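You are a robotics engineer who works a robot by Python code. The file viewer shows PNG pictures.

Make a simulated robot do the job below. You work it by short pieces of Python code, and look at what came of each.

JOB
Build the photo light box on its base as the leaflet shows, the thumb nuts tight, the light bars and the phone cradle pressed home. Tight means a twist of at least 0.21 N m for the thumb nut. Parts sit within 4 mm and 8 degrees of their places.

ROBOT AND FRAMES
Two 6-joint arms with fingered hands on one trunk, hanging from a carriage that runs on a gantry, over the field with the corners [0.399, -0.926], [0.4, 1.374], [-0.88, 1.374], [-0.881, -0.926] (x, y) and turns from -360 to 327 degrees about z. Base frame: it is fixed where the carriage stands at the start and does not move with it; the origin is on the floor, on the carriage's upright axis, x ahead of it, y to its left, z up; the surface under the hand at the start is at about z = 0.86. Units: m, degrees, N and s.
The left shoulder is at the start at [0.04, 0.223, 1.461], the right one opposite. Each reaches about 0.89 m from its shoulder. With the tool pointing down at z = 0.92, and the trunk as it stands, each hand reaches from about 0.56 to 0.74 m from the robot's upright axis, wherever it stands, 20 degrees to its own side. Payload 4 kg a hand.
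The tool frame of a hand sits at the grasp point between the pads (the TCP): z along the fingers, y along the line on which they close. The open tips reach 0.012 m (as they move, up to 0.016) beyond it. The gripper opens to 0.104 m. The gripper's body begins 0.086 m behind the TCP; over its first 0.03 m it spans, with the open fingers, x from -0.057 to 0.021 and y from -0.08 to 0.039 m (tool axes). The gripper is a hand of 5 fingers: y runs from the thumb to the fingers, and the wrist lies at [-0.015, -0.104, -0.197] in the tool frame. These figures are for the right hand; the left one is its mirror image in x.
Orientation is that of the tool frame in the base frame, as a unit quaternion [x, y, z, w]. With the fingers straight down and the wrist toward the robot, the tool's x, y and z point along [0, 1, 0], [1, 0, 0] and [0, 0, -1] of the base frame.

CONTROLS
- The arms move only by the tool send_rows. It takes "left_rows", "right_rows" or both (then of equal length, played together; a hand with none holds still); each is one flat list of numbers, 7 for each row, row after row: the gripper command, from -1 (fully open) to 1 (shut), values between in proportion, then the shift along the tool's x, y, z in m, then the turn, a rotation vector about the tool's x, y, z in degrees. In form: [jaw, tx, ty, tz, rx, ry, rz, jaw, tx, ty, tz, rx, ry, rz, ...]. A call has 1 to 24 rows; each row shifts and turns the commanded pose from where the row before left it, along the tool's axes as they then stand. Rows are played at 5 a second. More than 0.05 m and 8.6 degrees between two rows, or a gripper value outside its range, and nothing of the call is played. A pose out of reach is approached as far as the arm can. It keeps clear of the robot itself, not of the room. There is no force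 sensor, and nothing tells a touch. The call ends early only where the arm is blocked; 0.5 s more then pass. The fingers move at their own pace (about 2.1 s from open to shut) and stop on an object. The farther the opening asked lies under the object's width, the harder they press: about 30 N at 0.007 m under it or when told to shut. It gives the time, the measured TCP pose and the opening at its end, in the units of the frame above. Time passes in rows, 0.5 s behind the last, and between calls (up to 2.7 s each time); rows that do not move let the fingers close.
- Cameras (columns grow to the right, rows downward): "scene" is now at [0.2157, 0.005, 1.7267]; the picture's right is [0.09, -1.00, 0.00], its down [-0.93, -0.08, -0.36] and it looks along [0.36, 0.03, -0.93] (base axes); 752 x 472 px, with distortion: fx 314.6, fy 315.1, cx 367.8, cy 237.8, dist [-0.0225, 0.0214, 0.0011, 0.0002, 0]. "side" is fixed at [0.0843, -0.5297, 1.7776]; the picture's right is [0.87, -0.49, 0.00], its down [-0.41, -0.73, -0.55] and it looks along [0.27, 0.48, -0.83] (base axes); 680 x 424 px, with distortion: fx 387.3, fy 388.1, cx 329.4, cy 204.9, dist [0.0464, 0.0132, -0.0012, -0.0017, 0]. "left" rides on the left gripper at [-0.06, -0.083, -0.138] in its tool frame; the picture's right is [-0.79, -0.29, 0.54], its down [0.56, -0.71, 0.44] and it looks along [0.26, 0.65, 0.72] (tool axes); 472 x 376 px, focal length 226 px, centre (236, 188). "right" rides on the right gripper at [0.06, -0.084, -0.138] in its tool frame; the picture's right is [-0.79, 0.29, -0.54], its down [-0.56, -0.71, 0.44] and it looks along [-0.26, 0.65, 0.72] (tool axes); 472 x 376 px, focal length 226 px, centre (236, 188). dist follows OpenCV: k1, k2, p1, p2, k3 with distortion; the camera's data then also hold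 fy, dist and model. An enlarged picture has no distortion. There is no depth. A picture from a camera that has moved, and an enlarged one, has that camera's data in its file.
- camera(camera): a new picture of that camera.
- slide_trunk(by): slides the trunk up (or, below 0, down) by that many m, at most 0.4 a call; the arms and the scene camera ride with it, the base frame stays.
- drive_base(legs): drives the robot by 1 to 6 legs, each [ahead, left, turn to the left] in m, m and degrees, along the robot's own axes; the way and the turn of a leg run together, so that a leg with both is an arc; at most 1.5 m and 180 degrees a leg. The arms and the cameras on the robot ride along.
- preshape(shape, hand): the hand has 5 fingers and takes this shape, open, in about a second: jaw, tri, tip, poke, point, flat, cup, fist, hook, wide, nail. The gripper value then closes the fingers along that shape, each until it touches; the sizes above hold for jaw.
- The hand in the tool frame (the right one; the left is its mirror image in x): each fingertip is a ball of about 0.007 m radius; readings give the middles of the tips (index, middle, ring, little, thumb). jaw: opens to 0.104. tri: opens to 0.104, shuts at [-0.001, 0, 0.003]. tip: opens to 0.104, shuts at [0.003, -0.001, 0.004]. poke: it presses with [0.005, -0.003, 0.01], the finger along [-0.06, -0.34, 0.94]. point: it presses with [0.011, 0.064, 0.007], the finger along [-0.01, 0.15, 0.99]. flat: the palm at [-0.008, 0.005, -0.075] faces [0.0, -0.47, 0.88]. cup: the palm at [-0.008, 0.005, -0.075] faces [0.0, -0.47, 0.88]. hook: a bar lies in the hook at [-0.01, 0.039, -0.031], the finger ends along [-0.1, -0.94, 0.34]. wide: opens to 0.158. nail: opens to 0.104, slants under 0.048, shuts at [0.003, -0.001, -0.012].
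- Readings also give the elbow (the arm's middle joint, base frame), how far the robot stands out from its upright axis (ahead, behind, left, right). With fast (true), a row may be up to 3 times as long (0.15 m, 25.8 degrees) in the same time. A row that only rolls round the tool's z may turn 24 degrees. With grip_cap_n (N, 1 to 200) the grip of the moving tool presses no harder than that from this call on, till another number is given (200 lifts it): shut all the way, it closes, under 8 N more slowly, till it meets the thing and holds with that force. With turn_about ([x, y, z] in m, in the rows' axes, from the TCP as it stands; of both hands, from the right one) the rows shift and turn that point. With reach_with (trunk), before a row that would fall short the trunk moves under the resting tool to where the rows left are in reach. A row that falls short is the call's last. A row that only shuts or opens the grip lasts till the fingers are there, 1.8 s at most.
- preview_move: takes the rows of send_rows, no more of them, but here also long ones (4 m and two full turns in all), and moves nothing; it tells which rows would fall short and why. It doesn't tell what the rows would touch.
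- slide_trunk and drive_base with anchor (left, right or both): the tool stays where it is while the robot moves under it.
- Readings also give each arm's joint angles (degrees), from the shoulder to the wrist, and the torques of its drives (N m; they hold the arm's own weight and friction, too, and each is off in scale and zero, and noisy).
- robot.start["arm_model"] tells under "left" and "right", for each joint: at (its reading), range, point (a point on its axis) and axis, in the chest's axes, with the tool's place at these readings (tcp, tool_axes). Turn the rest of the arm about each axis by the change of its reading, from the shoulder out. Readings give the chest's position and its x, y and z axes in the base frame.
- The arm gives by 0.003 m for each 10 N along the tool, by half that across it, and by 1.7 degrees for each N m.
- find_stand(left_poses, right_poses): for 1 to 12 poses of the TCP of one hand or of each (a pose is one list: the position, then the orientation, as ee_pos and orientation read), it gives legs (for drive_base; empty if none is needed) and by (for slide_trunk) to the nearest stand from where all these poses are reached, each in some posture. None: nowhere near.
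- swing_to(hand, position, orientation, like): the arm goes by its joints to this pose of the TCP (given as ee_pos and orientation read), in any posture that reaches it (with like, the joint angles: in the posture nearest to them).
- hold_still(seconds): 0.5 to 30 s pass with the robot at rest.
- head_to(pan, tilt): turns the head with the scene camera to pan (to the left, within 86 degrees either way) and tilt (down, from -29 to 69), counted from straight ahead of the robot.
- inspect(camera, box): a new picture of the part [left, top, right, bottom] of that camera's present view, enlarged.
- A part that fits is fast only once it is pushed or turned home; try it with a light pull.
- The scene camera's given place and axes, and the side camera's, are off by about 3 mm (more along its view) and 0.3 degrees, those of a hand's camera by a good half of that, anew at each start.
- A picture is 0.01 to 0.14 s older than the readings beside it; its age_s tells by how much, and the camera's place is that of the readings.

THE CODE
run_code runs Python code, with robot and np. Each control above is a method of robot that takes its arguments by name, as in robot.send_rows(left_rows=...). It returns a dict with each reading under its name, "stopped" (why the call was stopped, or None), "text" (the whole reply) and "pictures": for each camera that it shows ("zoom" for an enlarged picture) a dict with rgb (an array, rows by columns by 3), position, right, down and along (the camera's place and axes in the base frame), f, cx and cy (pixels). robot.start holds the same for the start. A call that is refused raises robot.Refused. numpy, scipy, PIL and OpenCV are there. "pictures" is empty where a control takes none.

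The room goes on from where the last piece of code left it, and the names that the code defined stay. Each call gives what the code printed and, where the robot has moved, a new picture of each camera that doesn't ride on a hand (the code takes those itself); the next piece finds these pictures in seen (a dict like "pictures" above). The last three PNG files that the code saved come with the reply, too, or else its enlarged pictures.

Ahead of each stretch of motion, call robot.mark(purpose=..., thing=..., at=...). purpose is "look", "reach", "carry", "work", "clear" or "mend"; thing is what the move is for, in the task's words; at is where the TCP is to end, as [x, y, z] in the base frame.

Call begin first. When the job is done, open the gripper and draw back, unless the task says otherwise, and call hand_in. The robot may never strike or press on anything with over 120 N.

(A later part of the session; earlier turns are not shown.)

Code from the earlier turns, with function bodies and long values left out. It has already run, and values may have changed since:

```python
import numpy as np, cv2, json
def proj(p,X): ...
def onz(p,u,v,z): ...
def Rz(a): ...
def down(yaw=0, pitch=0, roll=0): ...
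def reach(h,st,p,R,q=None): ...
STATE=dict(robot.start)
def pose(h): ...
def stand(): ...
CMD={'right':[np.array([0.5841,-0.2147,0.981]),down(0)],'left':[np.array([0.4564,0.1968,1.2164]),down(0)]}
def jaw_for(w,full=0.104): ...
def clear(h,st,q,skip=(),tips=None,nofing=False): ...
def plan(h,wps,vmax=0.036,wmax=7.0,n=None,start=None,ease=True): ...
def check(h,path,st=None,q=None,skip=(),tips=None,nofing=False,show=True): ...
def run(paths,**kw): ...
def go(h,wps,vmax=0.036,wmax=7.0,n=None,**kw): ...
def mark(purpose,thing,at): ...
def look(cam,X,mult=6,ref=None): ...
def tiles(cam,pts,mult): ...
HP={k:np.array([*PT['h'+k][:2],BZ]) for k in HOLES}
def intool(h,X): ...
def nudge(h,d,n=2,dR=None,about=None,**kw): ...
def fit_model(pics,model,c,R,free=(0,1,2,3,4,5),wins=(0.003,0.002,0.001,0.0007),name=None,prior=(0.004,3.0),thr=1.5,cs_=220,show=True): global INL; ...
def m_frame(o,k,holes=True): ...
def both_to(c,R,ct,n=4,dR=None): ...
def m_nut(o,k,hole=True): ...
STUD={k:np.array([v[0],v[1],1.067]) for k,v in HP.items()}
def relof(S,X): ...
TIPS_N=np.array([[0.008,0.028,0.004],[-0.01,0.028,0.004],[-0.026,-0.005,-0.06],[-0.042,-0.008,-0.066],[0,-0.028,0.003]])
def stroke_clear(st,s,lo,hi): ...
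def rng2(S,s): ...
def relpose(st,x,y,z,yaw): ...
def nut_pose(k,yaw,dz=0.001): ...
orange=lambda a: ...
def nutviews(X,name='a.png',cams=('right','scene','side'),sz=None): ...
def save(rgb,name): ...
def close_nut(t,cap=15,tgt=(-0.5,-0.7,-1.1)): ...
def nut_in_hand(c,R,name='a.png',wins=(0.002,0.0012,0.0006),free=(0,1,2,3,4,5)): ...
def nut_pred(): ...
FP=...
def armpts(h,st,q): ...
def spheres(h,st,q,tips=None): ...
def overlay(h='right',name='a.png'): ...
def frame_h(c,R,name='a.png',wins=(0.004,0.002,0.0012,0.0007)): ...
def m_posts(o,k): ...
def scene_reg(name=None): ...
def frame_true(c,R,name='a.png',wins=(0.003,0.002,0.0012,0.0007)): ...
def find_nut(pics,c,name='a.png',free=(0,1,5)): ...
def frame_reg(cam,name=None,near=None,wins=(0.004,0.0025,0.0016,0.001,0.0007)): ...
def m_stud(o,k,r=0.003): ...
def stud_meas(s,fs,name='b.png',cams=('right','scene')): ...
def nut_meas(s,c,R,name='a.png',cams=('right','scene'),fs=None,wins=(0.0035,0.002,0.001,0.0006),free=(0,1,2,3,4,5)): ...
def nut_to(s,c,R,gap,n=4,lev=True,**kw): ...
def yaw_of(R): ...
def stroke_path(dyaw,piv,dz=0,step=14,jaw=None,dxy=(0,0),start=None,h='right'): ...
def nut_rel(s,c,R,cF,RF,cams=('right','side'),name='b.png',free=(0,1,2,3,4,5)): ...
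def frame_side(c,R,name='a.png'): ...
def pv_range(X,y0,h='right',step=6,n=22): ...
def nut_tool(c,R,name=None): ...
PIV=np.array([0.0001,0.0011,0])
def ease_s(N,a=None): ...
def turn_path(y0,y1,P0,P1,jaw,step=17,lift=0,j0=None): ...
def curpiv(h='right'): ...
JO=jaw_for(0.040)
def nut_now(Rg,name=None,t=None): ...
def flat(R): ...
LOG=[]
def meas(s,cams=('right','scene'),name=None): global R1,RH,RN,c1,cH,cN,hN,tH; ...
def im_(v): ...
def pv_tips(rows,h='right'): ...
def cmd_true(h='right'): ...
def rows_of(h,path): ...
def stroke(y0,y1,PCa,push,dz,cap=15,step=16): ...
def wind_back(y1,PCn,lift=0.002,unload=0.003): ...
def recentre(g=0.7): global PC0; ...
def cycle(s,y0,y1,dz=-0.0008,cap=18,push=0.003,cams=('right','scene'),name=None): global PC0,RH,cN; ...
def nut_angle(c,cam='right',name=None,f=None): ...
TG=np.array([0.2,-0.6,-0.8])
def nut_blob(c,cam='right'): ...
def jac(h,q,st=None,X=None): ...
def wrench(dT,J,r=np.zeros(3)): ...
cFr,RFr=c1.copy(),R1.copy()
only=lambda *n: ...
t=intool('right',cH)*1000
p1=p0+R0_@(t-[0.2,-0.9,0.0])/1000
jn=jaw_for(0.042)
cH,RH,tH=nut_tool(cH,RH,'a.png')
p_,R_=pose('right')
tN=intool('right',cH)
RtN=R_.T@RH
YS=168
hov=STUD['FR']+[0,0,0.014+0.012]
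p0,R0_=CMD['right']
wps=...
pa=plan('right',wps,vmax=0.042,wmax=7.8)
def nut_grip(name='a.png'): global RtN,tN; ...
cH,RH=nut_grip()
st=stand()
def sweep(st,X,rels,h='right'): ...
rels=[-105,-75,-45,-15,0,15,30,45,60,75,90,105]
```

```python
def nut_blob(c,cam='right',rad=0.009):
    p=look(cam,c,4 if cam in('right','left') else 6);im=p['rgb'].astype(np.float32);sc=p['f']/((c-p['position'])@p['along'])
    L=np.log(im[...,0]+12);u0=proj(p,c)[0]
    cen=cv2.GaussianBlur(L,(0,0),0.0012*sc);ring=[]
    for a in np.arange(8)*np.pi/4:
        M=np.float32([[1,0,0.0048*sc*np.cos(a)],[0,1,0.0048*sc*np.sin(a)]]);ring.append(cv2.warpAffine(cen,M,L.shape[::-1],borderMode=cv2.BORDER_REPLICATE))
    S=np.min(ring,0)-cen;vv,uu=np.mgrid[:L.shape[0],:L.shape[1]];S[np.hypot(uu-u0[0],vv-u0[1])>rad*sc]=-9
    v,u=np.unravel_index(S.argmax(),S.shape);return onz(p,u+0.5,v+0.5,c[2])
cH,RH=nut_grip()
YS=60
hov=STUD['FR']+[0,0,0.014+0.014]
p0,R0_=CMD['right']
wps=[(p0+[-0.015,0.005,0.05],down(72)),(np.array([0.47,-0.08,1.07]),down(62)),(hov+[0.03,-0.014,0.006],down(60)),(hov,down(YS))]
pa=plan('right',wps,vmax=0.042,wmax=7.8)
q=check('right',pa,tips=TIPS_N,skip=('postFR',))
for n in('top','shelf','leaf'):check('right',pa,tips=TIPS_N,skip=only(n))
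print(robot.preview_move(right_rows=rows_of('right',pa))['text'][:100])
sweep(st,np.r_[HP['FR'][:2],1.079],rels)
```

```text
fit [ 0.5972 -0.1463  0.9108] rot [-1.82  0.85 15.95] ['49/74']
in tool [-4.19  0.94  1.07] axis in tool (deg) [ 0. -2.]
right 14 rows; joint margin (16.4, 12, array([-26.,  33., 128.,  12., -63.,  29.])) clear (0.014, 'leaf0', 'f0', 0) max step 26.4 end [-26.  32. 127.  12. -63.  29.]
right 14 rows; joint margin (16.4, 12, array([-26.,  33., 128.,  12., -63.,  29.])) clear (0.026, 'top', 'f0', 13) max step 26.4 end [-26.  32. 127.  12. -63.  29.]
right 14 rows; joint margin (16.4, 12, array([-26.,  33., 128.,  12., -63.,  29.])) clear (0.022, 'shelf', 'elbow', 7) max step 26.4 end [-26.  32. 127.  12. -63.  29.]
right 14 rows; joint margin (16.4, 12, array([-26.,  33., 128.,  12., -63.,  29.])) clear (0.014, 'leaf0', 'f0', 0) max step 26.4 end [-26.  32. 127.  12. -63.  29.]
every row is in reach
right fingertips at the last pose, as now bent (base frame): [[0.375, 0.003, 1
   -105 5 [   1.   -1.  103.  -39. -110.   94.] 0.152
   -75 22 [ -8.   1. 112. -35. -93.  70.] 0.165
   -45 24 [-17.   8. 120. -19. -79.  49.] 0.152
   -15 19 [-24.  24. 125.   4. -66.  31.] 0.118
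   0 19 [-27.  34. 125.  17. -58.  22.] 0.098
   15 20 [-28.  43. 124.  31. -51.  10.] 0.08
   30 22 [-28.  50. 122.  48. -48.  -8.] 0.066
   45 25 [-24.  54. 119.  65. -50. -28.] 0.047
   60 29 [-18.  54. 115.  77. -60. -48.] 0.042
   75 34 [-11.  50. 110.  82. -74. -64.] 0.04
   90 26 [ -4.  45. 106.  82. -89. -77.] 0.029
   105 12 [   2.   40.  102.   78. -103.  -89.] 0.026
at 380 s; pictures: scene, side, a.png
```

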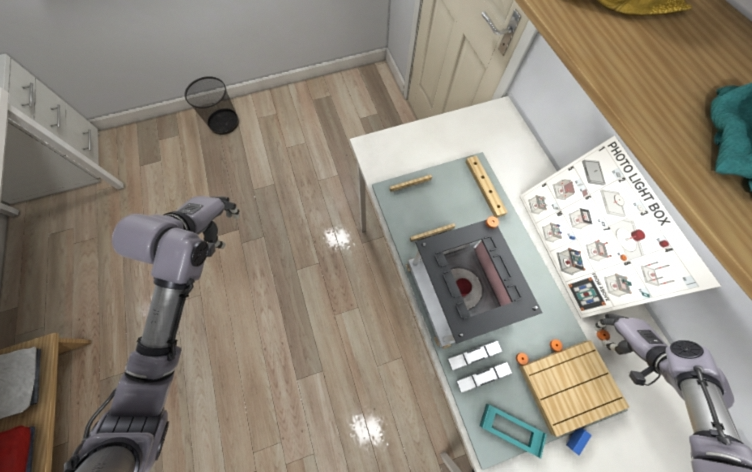

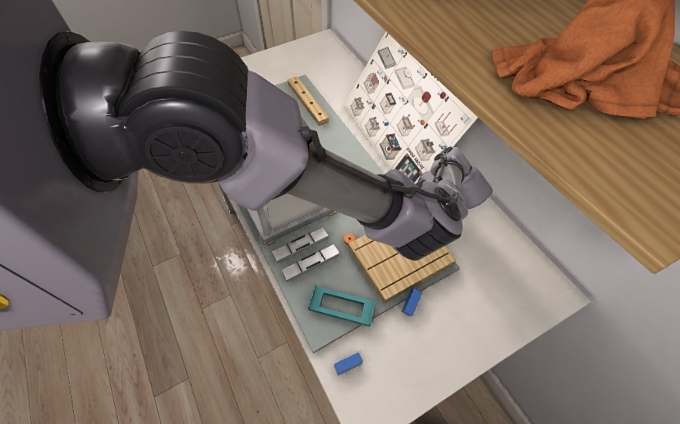

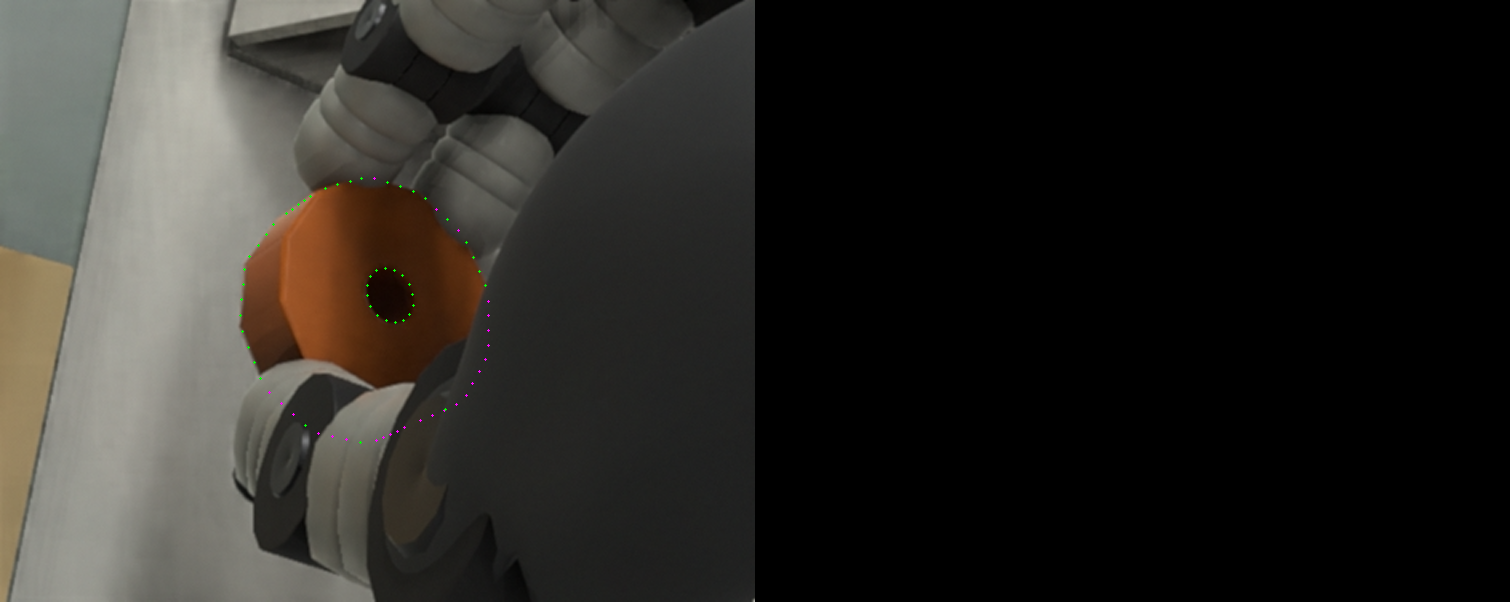

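```python
c1,R1=frame_true(cFr,RFr,name=None);print(c1,cFr)
fs={'scene':frame_reg('scene')}
for s in('FR','NL','NR'):STUD[s]=stud_meas(s,fs,name='b.png' if s=='FR' else None,cams=('scene',))
hov=STUD['FR']+[0,0,0.014+0.014]-down(YS)@tN*[1,1,0]
for mid,ym in(([0.47,-0.08,1.07],62),([0.47,-0.06,1.05],52),([0.46,-0.04,1.06],55),([0.46,-0.06,1.06],48)):
    wps=[(p0+[-0.02,0.008,0.045],down(68)),(np.array(mid),down(ym)),(hov+[0.03,-0.006,0.004],down(ym+3)),(hov,down(YS))]
    pa=plan('right',wps,vmax=0.036,wmax=7.8)
    print(mid,ym);check('right',pa,tips=TIPS_N,skip=only('shelf'));check('right',pa,tips=TIPS_N,skip=only('top','post','leaf'))
```

```text
camera off by [ 2.3 -0.2 -8.5] [-0.03 -0.02  0.16]
  inl 460
fit [0.2741 0.0977 1.0647] rot [-0.22  0.13 -0.31] ['6/434', '235/434', '201/434']
FL [ -1.5  -1.5 -11. ]
FR [ -2.7  -1.5 -10.1]
NL [ -1.5  -0.5 -10.5]
NR [-2.7 -0.5 -9.6]
[0.2741 0.0977 1.0647] [0.2758 0.0983 1.0572]
  camera off by [ 0.6 -0.9 -1.1] [ 0.02 -0.08 -0.05]
  inliers 884
stud FR [1.13 0.07] 20
stud NL [ 1.15 -0.69] 24
stud NR [-0.8  -0.09] 24
[0.47, -0.08, 1.07] 62
right 15 rows; joint margin (16.3, 14, array([-26.,  31., 128.,  11., -64.,  28.])) clear (0.023, 'shelf', 'elbow', 7) max step 19.8 end [-26.  31. 128.  11. -64.  28.]
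right 15 rows; joint margin (16.3, 14, array([-26.,  31., 128.,  11., -64.,  28.])) clear (0.013, 'leaf0', 'f0', 0) max step 19.8 end [-26.  31. 128.  11. -64.  28.]
[0.47, -0.06, 1.05] 52
right 15 rows; joint margin (16.3, 14, array([-26.,  31., 128.,  11., -64.,  28.])) clear (0.056, 'shelf', 'elbow', 2) max step 20.0 end [-26.  31. 128.  11. -64.  28.]
right 15 rows; joint margin (16.3, 14, array([-26.,  31., 128.,  11., -64.,  28.])) clear (0.014, 'leaf0', 'f0', 0) max step 20.0 end [-26.  31. 128.  11. -64.  28.]
[0.46, -0.04, 1.06] 55
right 15 rows; joint margin (16.3, 14, array([-26.,  31., 128.,  11., -64.,  28.])) clear (0.055, 'shelf', 'elbow', 3) max step 17.3 end [-26.  31. 128.  11. -64.  28.]
right 15 rows; joint margin (16.3, 14, array([-26.,  31., 128.,  11., -64.,  28.])) clear (0.014, 'leaf0', 'f0', 0) max step 17.3 end [-26.  31. 128.  11. -64.  28.]
[0.46, -0.06, 1.06] 48
right 15 rows; joint margin (16.3, 14, array([-26.,  31., 128.,  11., -64.,  28.])) clear (0.056, 'shelf', 'elbow', 2) max step 21.5 end [-26.  31. 128.  11. -64.  28.]
right 15 rows; joint margin (16.3, 14, array([-26.,  31., 128.,  11., -64.,  28.])) clear (0.014, 'leaf0', 'f0', 0) max step 21.5 end [-26.  31. 128.  11. -64.  28.]
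at 380 s; pictures: b.png
```

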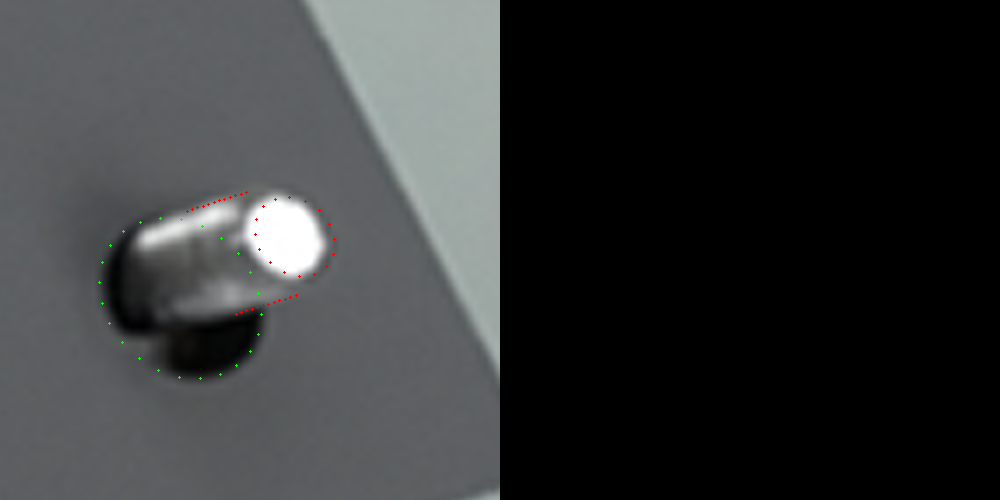

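```python
STUD['FR']=np.r_[HP['FR'][:2]+[0.0006,0.0001],1.067]
hov=STUD['FR']+[0,0,0.014+0.015]-down(YS)@tN*[1,1,0]
wps=[(p0+[-0.02,0.008,0.045],down(68)),(np.array([0.46,-0.04,1.06]),down(55)),(hov+[0.03,-0.006,0.004],down(58)),(hov,down(YS))]
pa=plan('right',wps,vmax=0.034,wmax=7.8)
check('right',pa,tips=TIPS_N,skip=only('top','shelf'))
run({'right':pa})
cH,RH=nut_grip('c.png')
fs={cam:frame_reg(cam) for cam in('right','scene')}
nutviews(STUD['FR']+[0,0,0.01])
sF=stud_meas('FR',fs,cams=('right',))
```

```text
right 15 rows; joint margin (16.1, 14, array([-26.,  31., 128.,  11., -64.,  28.])) clear (0.027, 'top', 'f0', 14) max step 17.2 end [-26.  31. 128.  11. -64.  28.]
right tcp [ 0.3666 -0.0144  1.096 ] err mm [-0.9  0.5  0. ] deg [ 0.14  0.08 -0.02] open 0.0235 q [-25.8  31.2 127.8  11.5 -64.   28.1] t 383.6
fit [ 0.3705 -0.0156  1.0952] rot [-1.98  1.01  1.72] ['52/74']
in tool [-4.01  0.9   0.83] axis in tool (deg) [-0.3 -2.3]
  camera off by [-0.3 -0.4  0.6] [-0.1  -0.19  0.03]
  inliers 547
  camera off by [ 0.2 -1.  -1.4] [ 0.01 -0.08 -0.06]
  inliers 865
stud FR [1.22 0.65] 7
at 384 s; pictures: scene, side, c.png, a.png, b.png
```

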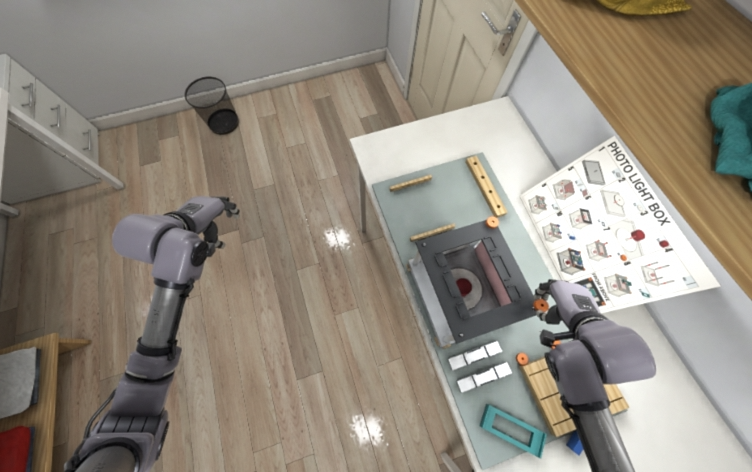

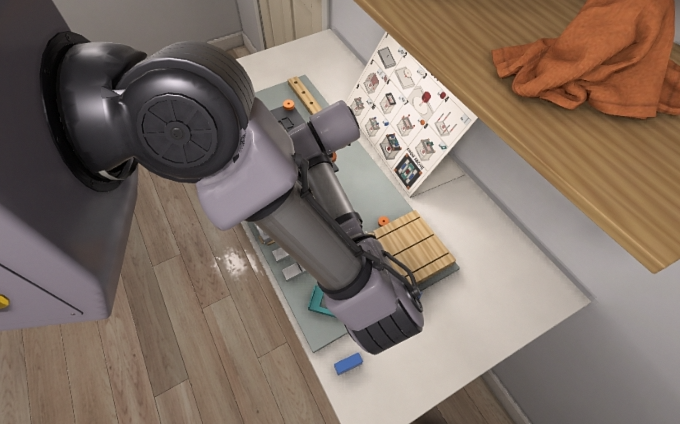

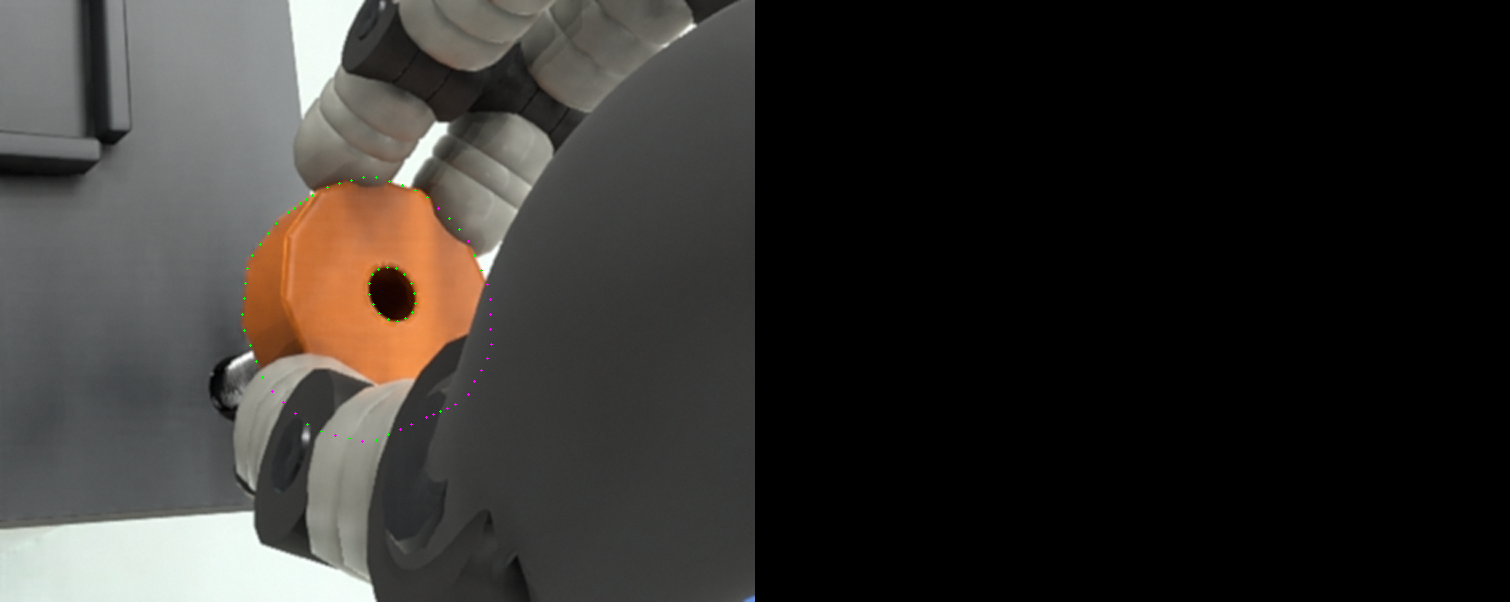

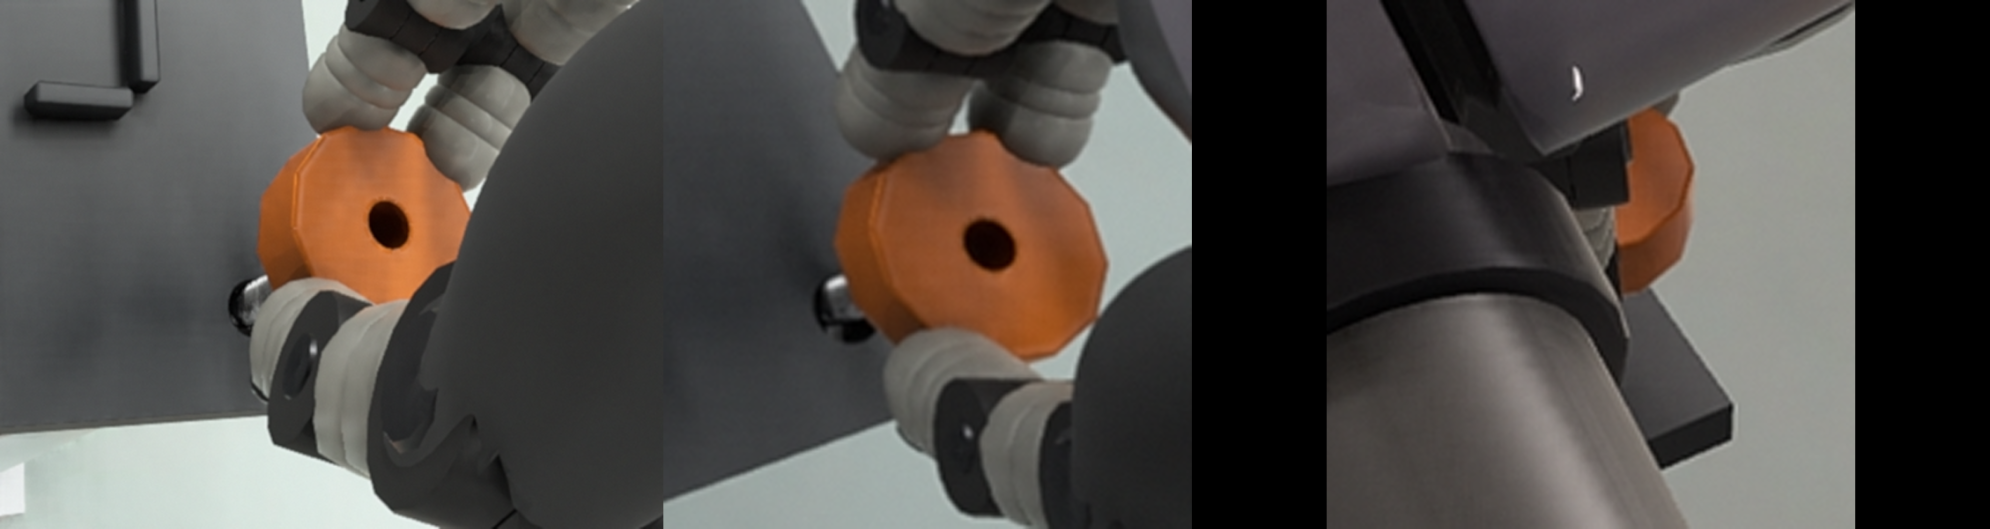

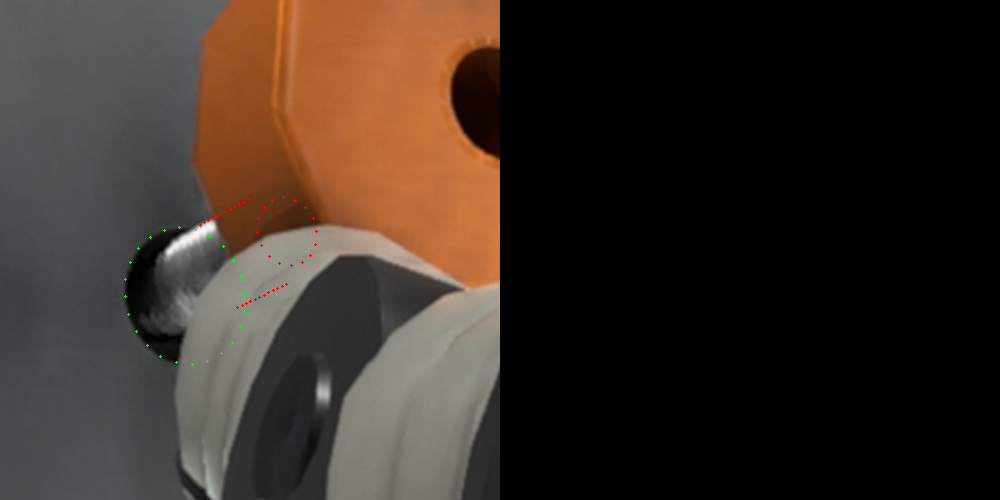

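```python
STUD['FR']=np.r_[HP['FR'][:2]+[0.0007,0.0002],1.067]
cN,RN=nut_meas('FR',cH,RH,fs=fs,name=None)
cN,RN=nut_to('FR',cN,RN,2.0,n=4)
fs={cam:frame_reg(cam) for cam in('right','scene')}
cN,RN=nut_meas('FR',cN,RN,fs=fs)
```

```text
nut FR bottom-stud top mm [-1.37  0.22 14.61] tilt [1.2 2.9] angle 1.9 inl 109
right tcp [ 0.3684 -0.0164  1.0846] err mm [-0.2 -0.7  1.2] deg [-0.09 -0.27 -0.02] open 0.0228 q [-27.3  29.6 125.6   9.1 -58.7  27.6] t 384.9
  camera off by [-0.3 -1.9  0.4] [-0.03 -0.31 -0.05]
  inliers 429
  camera off by [ 0.4 -1.  -1.2] [ 0.02 -0.08 -0.05]
  inliers 865
nut FR bottom-stud top mm [ 0.05 -0.27  2.53] tilt [-0.7 -0.3] angle 3.1 inl 117
at 385 s; pictures: scene, side, a.png
```

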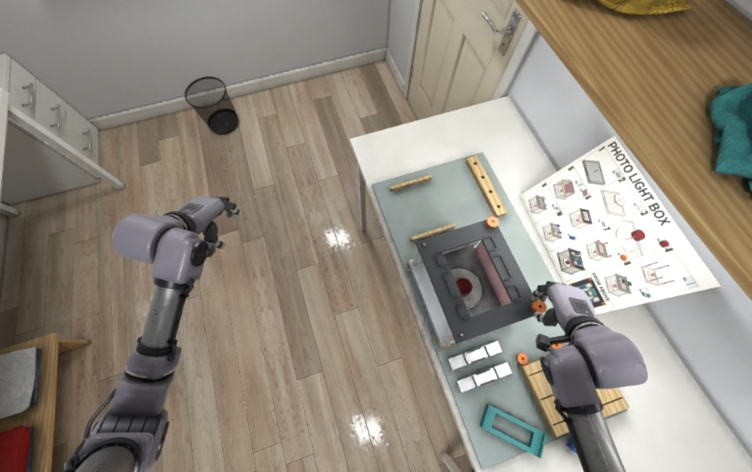

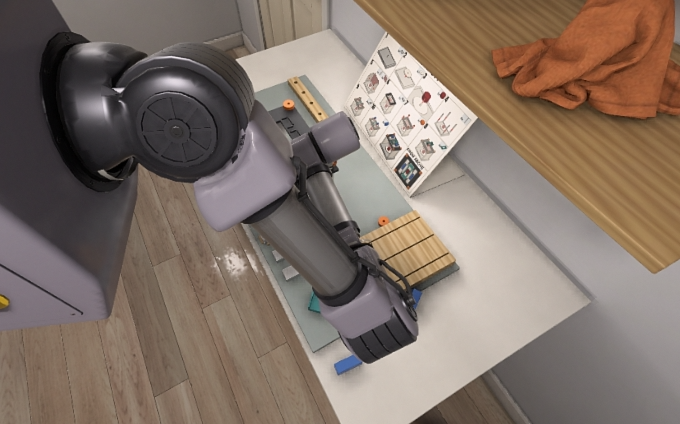

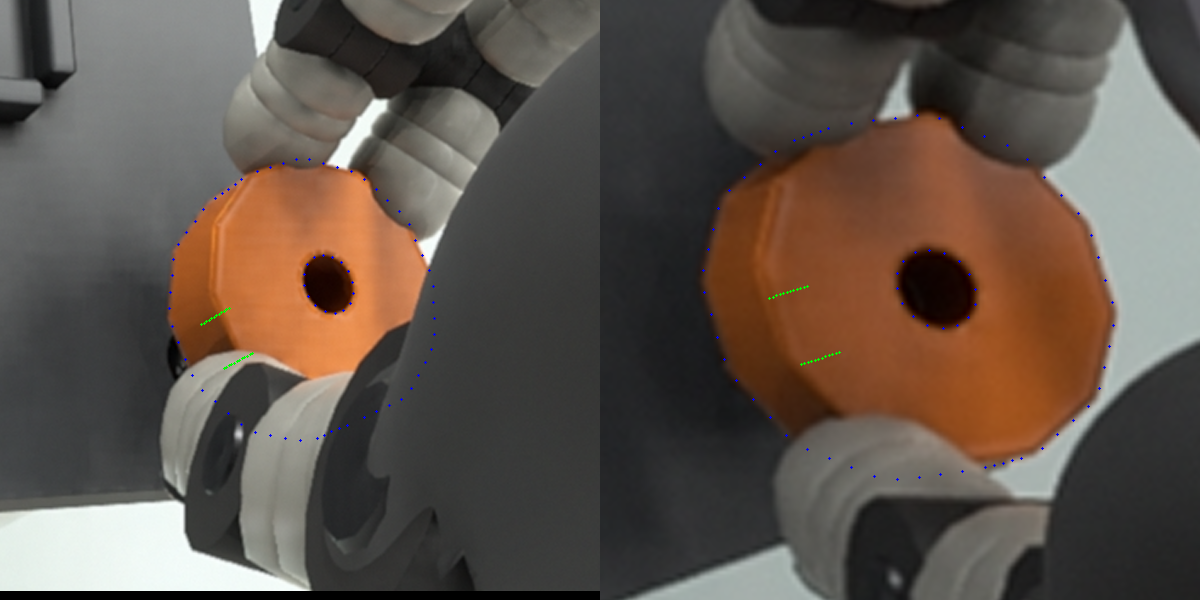

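```python
nudge('right',[0,0.2,-7.0],n=5)
print(STATE['right_joint torques'])
fs={cam:frame_reg(cam) for cam in('right','scene')}
cN,RN=nut_meas('FR',cN-[0,0,0.0065],RN,fs=fs)
```

```text
right tcp [ 0.3689 -0.015   1.0755] err mm [ 0.3  0.5 -0.9] deg [-0.09 -0.27 -0.02] open 0.0228 q [-27.   28.7 124.5   8.8 -57.9  26.7] t 386.2
[1.67, 6.66, -0.56, 7.15, -1.06, 0.76, 0.01]
  camera off by [ 0.  -3.8 -1.6] [ 0.05 -0.28 -0.15]
  inliers 417
  camera off by [ 0.5 -1.3 -1.4] [ 0.03 -0.08 -0.13]
  inliers 865
nut FR bottom-stud top mm [-0.29  0.11 -3.19] tilt [-0.8 -0.2] angle 3.5 inl 111
at 386 s; pictures: scene, side, a.png
```

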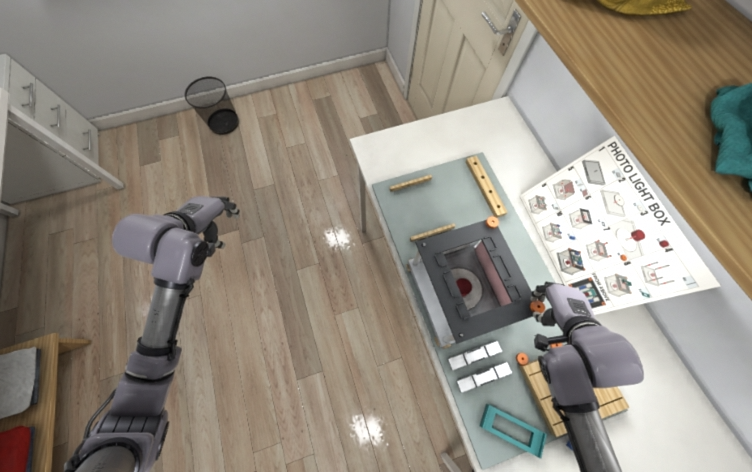

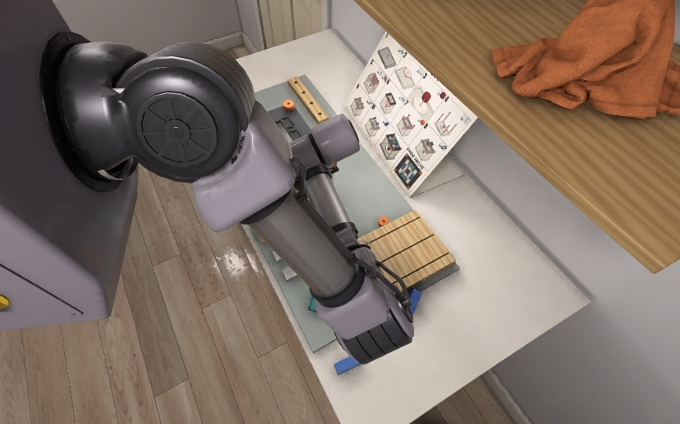

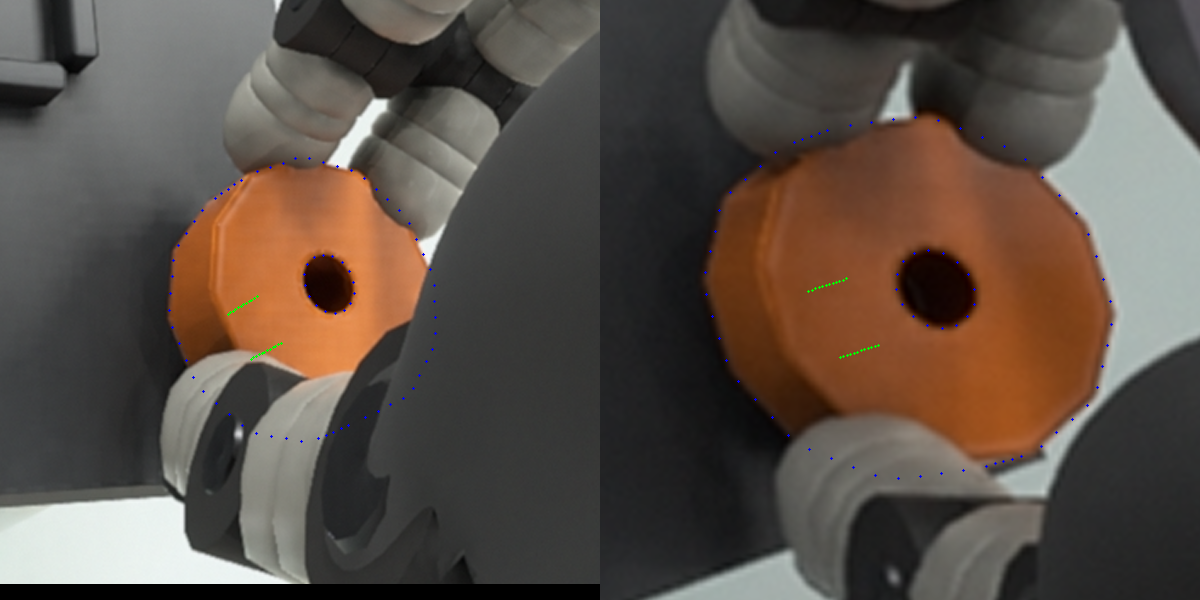

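```python
p0,R0_=CMD['right'];piv=np.array([-0.0046,0.0025,0])
p1=p0-[0,0,0.004]
pa=plan('right',[(p1,R0_,1.0)],n=2)+stroke_path(-96,piv,-0.4,step=7.5,start=(p1,R0_))
check('right',pa,tips=TIPS_N,skip=only('shelf'))
t=robot.preview_move(right_rows=rows_of('right',pa))['text'];print(t[:60])
mark('work','thumb nut',pa[-1][0]);run({'right':pa},grip_cap_n=15)
print(STATE['right_joint torques'])
cH,RH=nut_grip('c.png')
c1,R1=cFr.copy(),RFr.copy()
cN,RN=nut_rel('FR',cN-[0,0,0.002],flat(RH),c1,R1,cams=('right','scene'))
```

```text
right 16 rows; joint margin (9.0, 15, array([   1.,   -2.,  100.,  -42., -106.,   93.])) clear (0.116, 'shelf', 'wmotor', 0) max step 6.5 end [   1.   -2.  100.  -42. -106.   93.]
every row is in reach
right fingertips at the last pose, as 
right tcp [ 0.3758 -0.0099  1.0755] err mm [1.2 0.5 3.5] deg [ 0.2  -0.42  0.16] open 0.0235 q [   0.6   -1.7  100.6  -42.  -105.8   92.6] t 389.8
[6.87, 0.54, 0.21, 6.08, -0.58, 0.14, 0.05]
fit [ 0.3714 -0.0136  1.0776] rot [ 0.3   0.5  27.02] ['45/74']
in tool [-5.57 -1.29 -2.2 ] axis in tool (deg) [-0.9 -3. ]
  camera off by [0.3 1.9 1.4] [-0.07  0.04  0.22]
  inliers 73
  camera off by [ 0.7 -0.6 -1.6] [ 0.06 -0.05 -0.22]
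  inliers 647
fit [ 0.3718 -0.0157  1.0754] rot [-0.54  0.16 27.14] ['43/74', '18/74']
nut bottom above frame mm 4.19 xy - HP [0.8 0.5] angle 27.1
at 390 s; pictures: scene, side, c.png, b.png
```

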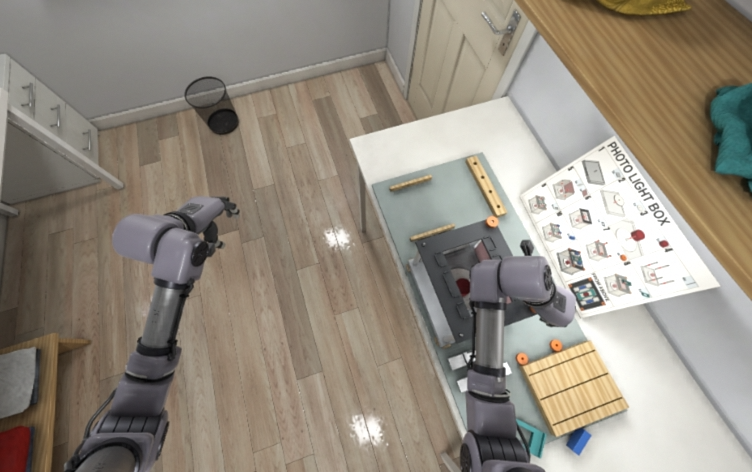

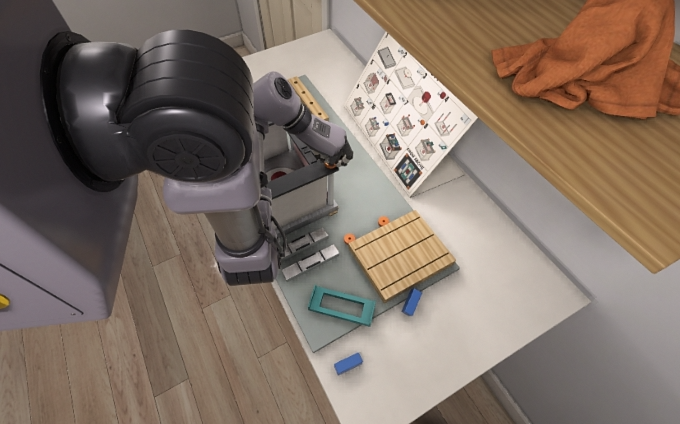

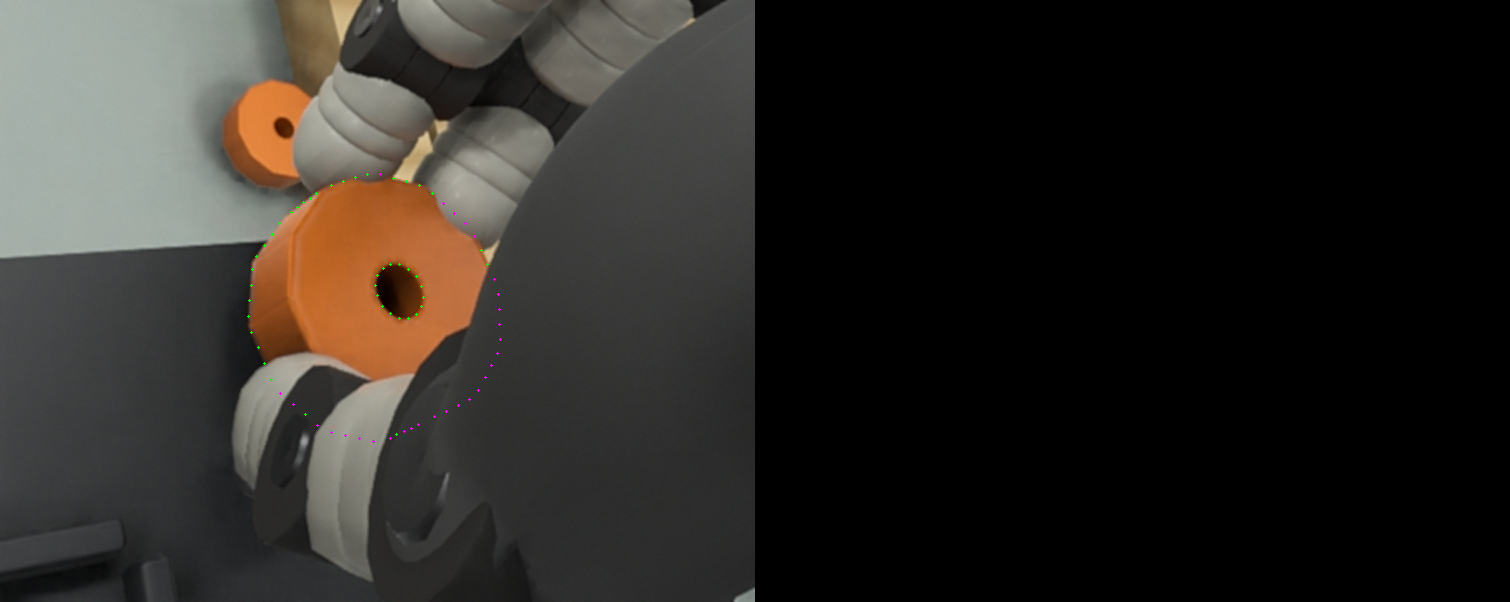

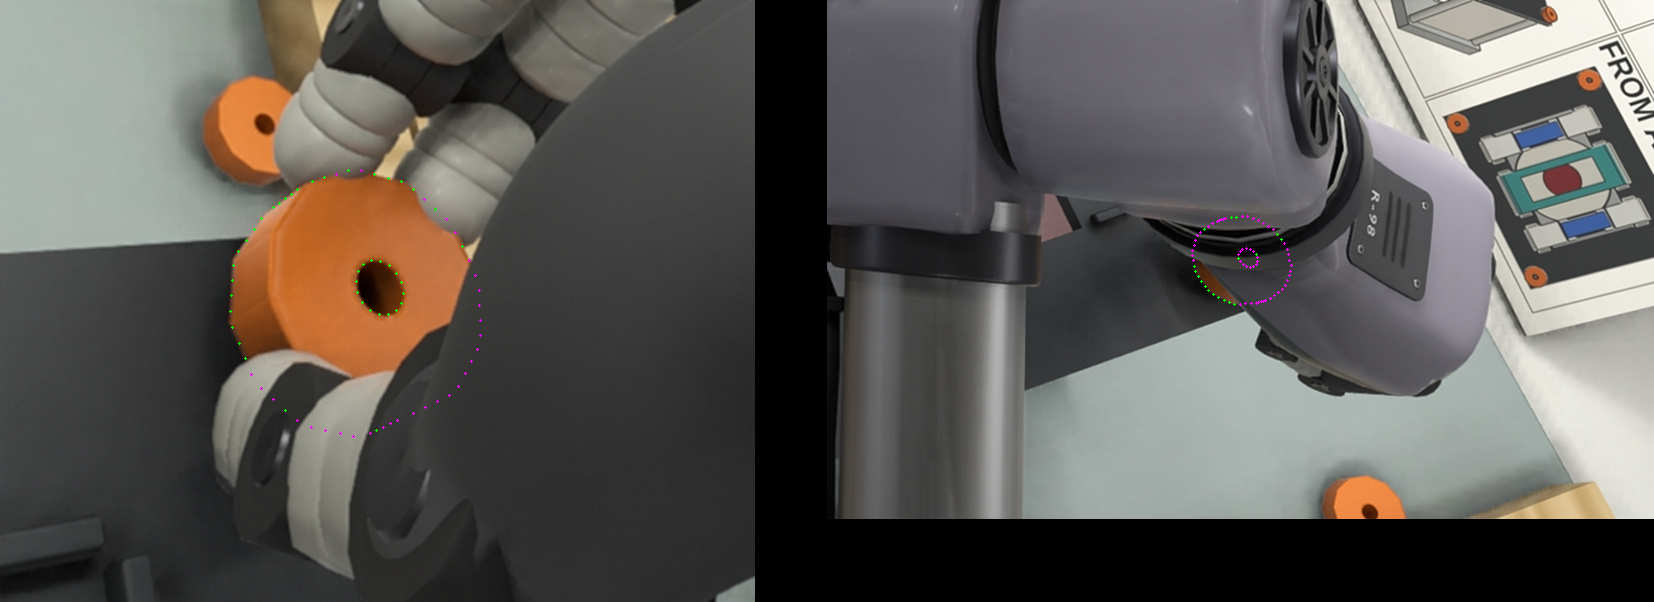

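```python
def turn_path(y0,y1,P0,P1,jaw,step=17,lift=0,j0=None,quick=1.0):
    N=max(2,int(np.ceil(abs(y1-y0)/step+1.5)));out=[]
    for i,u in enumerate(ease_s(N)):
        R=down(y0+(y1-y0)*u);w=u if quick==1.0 else min(1,(i+1)/(quick*N));c=P0+(P1-P0)*w+[0,0,lift*min(1,np.sin(np.pi*u)*2)]
        out.append((c-R@PIV,R,jaw if j0 is None else j0+(jaw-j0)*u))
    return out
def wind_back(y1,PCn,lift=0.002,unload=0.003,step=21,quick=0.25):
    p0,R0_=CMD['right'];y0=yaw_of(R0_)
    while y0>y1:y0-=360
    p1=p0+[0,0,unload]
    pa=([(p1,R0_,1.0)] if unload else [])+[(p1,R0_,JO)]+turn_path(y0,y1,p1+R0_@PIV,PCn,JO,step=step,lift=lift,quick=quick)
    mark('work','thumb nut',pa[-1][0])
    try:return run({'right':pa})
    except robot.Refused as e:
        print('refused:',e);return run({'right':pa},fast=True)
def meas(s,cams=('right','scene'),name=None):
    global cH,RH,tH,c1,R1,cN,RN,hN,aN
    p_,R_=pose('right');cg=nut_blob(p_+R_@TG/1000);p=look('right',cg-[0,0,0.003],4);best=None
    for a in np.arange(0,30,7.5):
        c2,R2=fit_model([p],m_nut,cg,Rz(a),free=(0,1,2,5),wins=(0.0015,0.001,0.0006),prior=(0.002,6),show=False)
        if best is None or INL>best[0]:best=(INL,c2,R2)
    cH,RH=best[1:];tH=intool('right',cH)*1000;aN=(yaw_of(R_)-np.degrees(np.arctan2(RH[1,0],RH[0,0])))%30
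    print('nut in tool',tH.round(1),'hand-nut angle',round(aN,1),'inl',best[0])
    cN,RN=nut_rel(s,cN,flat(RH),c1,R1,cams=cams,name=name)
    hN=(cN-RN[:,2]*0.014)[2]-cFr[2];LOG.append((s,round(hN*1000,2),round(aN,1)))
p0,R0_=CMD['right'];PC0=p0+R0_@piv;PC0[2]=1.0755;print(PC0)
TG=np.array([0.2,-0.9,-0.3]);LOG=[]
Y0,Y1=171,-39
print(pv_range(PC0,66,step=6,n=20))
wind_back(Y0,PC0,lift=0.001,step=18)
meas('FR',name='b.png')
```

```text
[ 0.3739 -0.0156  1.0755]
[(-48, 'joint 5 at its end (1 is at the shoulder)'), (186, 'ok')]
right tcp [ 0.3734 -0.0147  1.0747] err mm [-1.6  1.  -0.8] deg [0.35 0.3  0.08] open 0.041 q [   2.2   40.   100.4   78.6 -102.5  -90.1] t 394.4
nut in tool [ 1.5 -3.7 -0.5] hand-nut angle 23.6 inl 72
  camera off by [ 0.9 -0.8 -2.4] [ 0.15  0.22 -0.23]
  inliers 318
  camera off by [ 0.6 -1.  -1.4] [ 0.04 -0.08 -0.15]
  inliers 848
fit [ 0.3736 -0.0145  1.0732] rot [ 0.34  3.1  -2.22] ['45/74', '15/74']
nut bottom above frame mm 1.98 xy - HP [1.9 1.9] angle -2.2
at 394 s; pictures: scene, side, b.png
```

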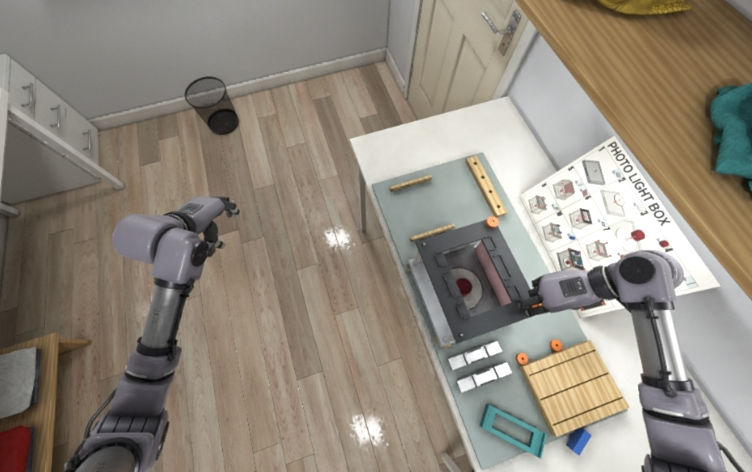

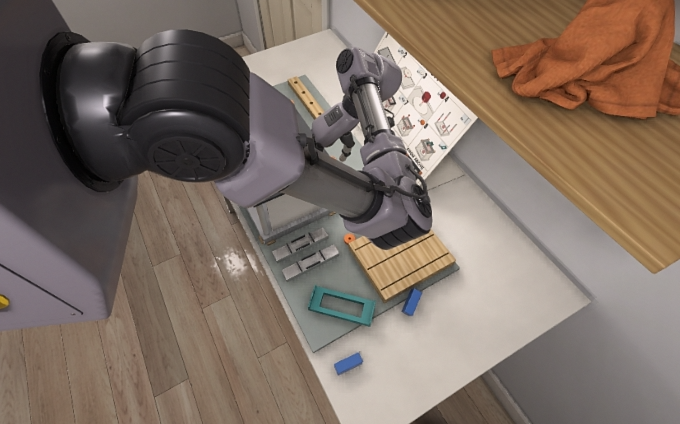

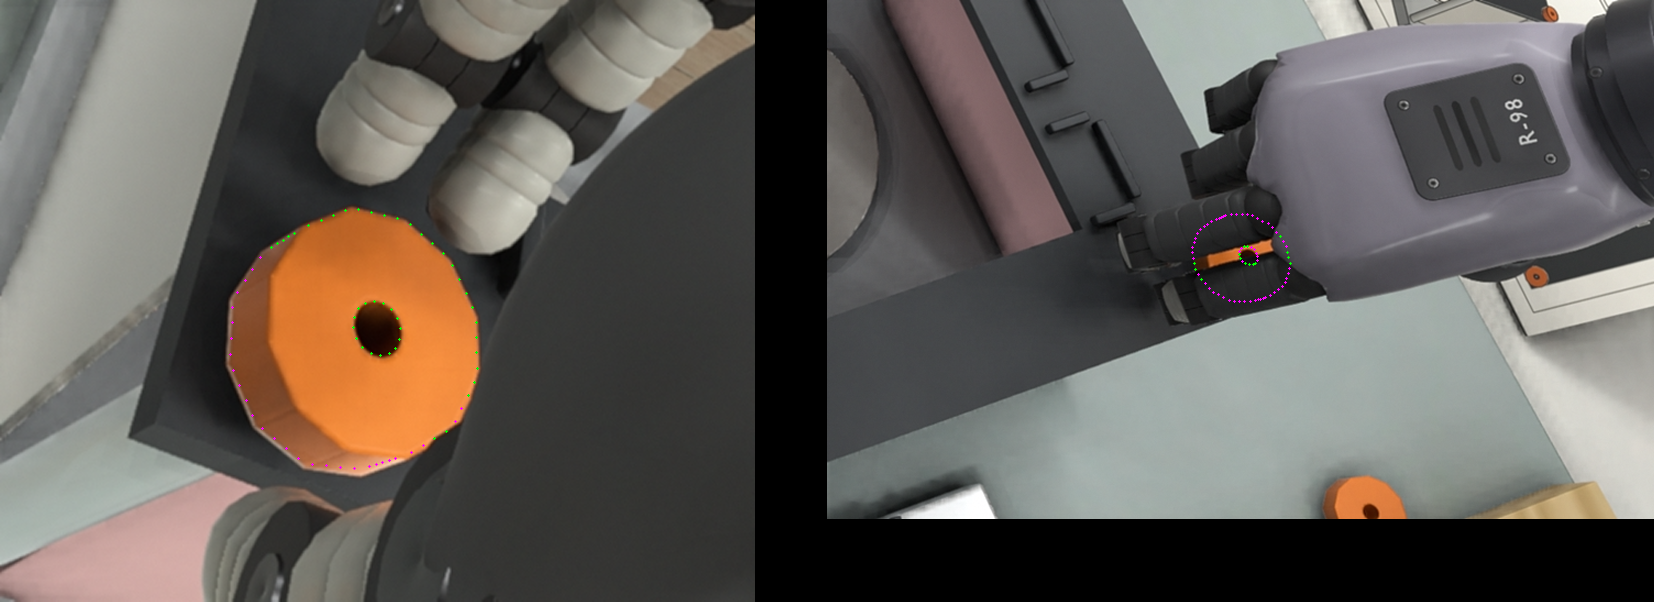

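```python
def meas(s,name=None):
    """nut in the tool and over the frame, by the hand camera"""
    global cH,RH,tH,hN,aN,cN
    p_,R_=pose('right');cg=nut_blob(p_+R_@TG/1000);p=look('right',cg-[0,0,0.003],4);best=None
    for a in np.arange(0,30,7.5):
        c2,R2=fit_model([p],m_nut,cg,Rz(a),free=(0,1,2,5),wins=(0.0015,0.001,0.0006),prior=(0.004,6),show=False)
        if best is None or INL>best[0]:best=(INL,c2,R2)
    cH,RH=fit_model([p],m_nut,best[1],best[2],free=(0,1,2,5),wins=(0.0008,0.0006),prior=(0.004,6),show=False,name=name)
    tH=intool('right',cH)*1000;aN=(yaw_of(R_)-np.degrees(np.arctan2(RH[1,0],RH[0,0])))%30
    T=tiles('right',[STUD[s]-[0,0,0.01]]+FP,2.5)
    cb,Rb=fit_model(T,lambda o,k:m_frame(o,k,False),cFr,RFr,wins=(0.005,0.003,0.0016,0.001,0.0007),prior=(0.003,0.4),show=False)
    v=Rb.T@(cH-cb);hN=v[2]-0.014;cN=cFr+RFr@v
    print('nut in tool',tH.round(1),'hand-nut angle',round(aN,1),'inl',best[0],'| over frame',round(hN*1000,2),'off hole',((np.abs(v[:2])-[0.095,0.115])*1000).round(1),'inl',INL)
    LOG.append((s,round(float(hN)*1000,2),round(float(aN),1)))
def cycle(s,y0,y1,dz=-0.0006,cap=20,push=0.0024,name=None,g=0.5):
    global PC0
    stroke(y0,y1,PC0,push,dz,cap=cap,step=18);PC0=PC0+[0,0,dz];wind_back(y0,PC0,unload=push,lift=0.0015)
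    meas(s,name);recentre(g)
meas('FR');recentre(0.8)
for i in range(3):cycle('FR',Y0,Y1,name='b.png' if i==2 else None)
print(LOG)
```

```text
nut in tool [ 1.5 -3.7 -0.4] hand-nut angle 23.8 inl 72 | over frame 0.94 off hole [ 5.2 -2.7] inl 271
right tcp [ 0.3752 -0.017   1.074 ] err mm [ 0.2 -0.6  1.4] deg [ 0.35 -0.21  0.08] open 0.0187 q [   0.6    0.1  101.8  -37.8 -108.8   95. ] t 398.8
torques [-0.91, -0.13, 0.06] 7.83
right tcp [ 0.3772 -0.0186  1.0748] err mm [ 0.2 -1.5 -0.2] deg [ 0.07 -0.09  0.08] open 0.0391 q [   2.3   40.1  100.1   78.5 -102.7  -90.3] t 403.3
nut in tool [ 3.4 -0.2 -0.9] hand-nut angle 20.3 inl 74 | over frame 2.91 off hole [2.  1.3] inl 308
right tcp [ 0.375  -0.0167  1.0736] err mm [0.6 1.2 1.3] deg [ 0.2  -0.16 -0.07] open 0.0183 q [   0.5    0.1  101.8  -37.8 -108.9   95.1] t 407.7
torques [-0.8, -0.1, 0.05] 7.15
right tcp [ 0.3775 -0.0179  1.0758] err mm [1.1 0.7 1.1] deg [0.66 0.11 0.24] open 0.0396 q [   1.9   40.4  100.4   78.9 -102.   -90.6] t 412.0
nut in tool [ 2.9  1.1 -0.2] hand-nut angle 18.8 inl 74 | over frame 3.28 off hole [2.2 1.1] inl 310
right tcp [ 0.3725 -0.0182  1.0748] err mm [-0.7  0.9  3.2] deg [ 0.35 -0.47  0.18] open 0.0219 q [   0.    -0.1  102.3  -38.  -108.5   95. ] t 416.4
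torques [-0.98, -0.53, -0.01] 6.1
right tcp [ 0.3746 -0.0183  1.0744] err mm [-0.6  1.4  0.4] deg [ 0.07 -0.09 -0.08] open 0.0411 q [   1.6   40.4  100.7   78.6 -102.1  -90.1] t 420.9
nut in tool [ 3.2 -2.6 -0.3] hand-nut angle 16.6 inl 74 | over frame -2.26 off hole [0.2 0.4] inl 284
[('FR', np.float64(1.98), np.float64(23.6)), ('FR', 0.94, 23.8), ('FR', 2.91, 20.3), ('FR', 3.28, 18.8), ('FR', -2.26, 16.6)]
at 421 s; pictures: scene, side, b.png
```

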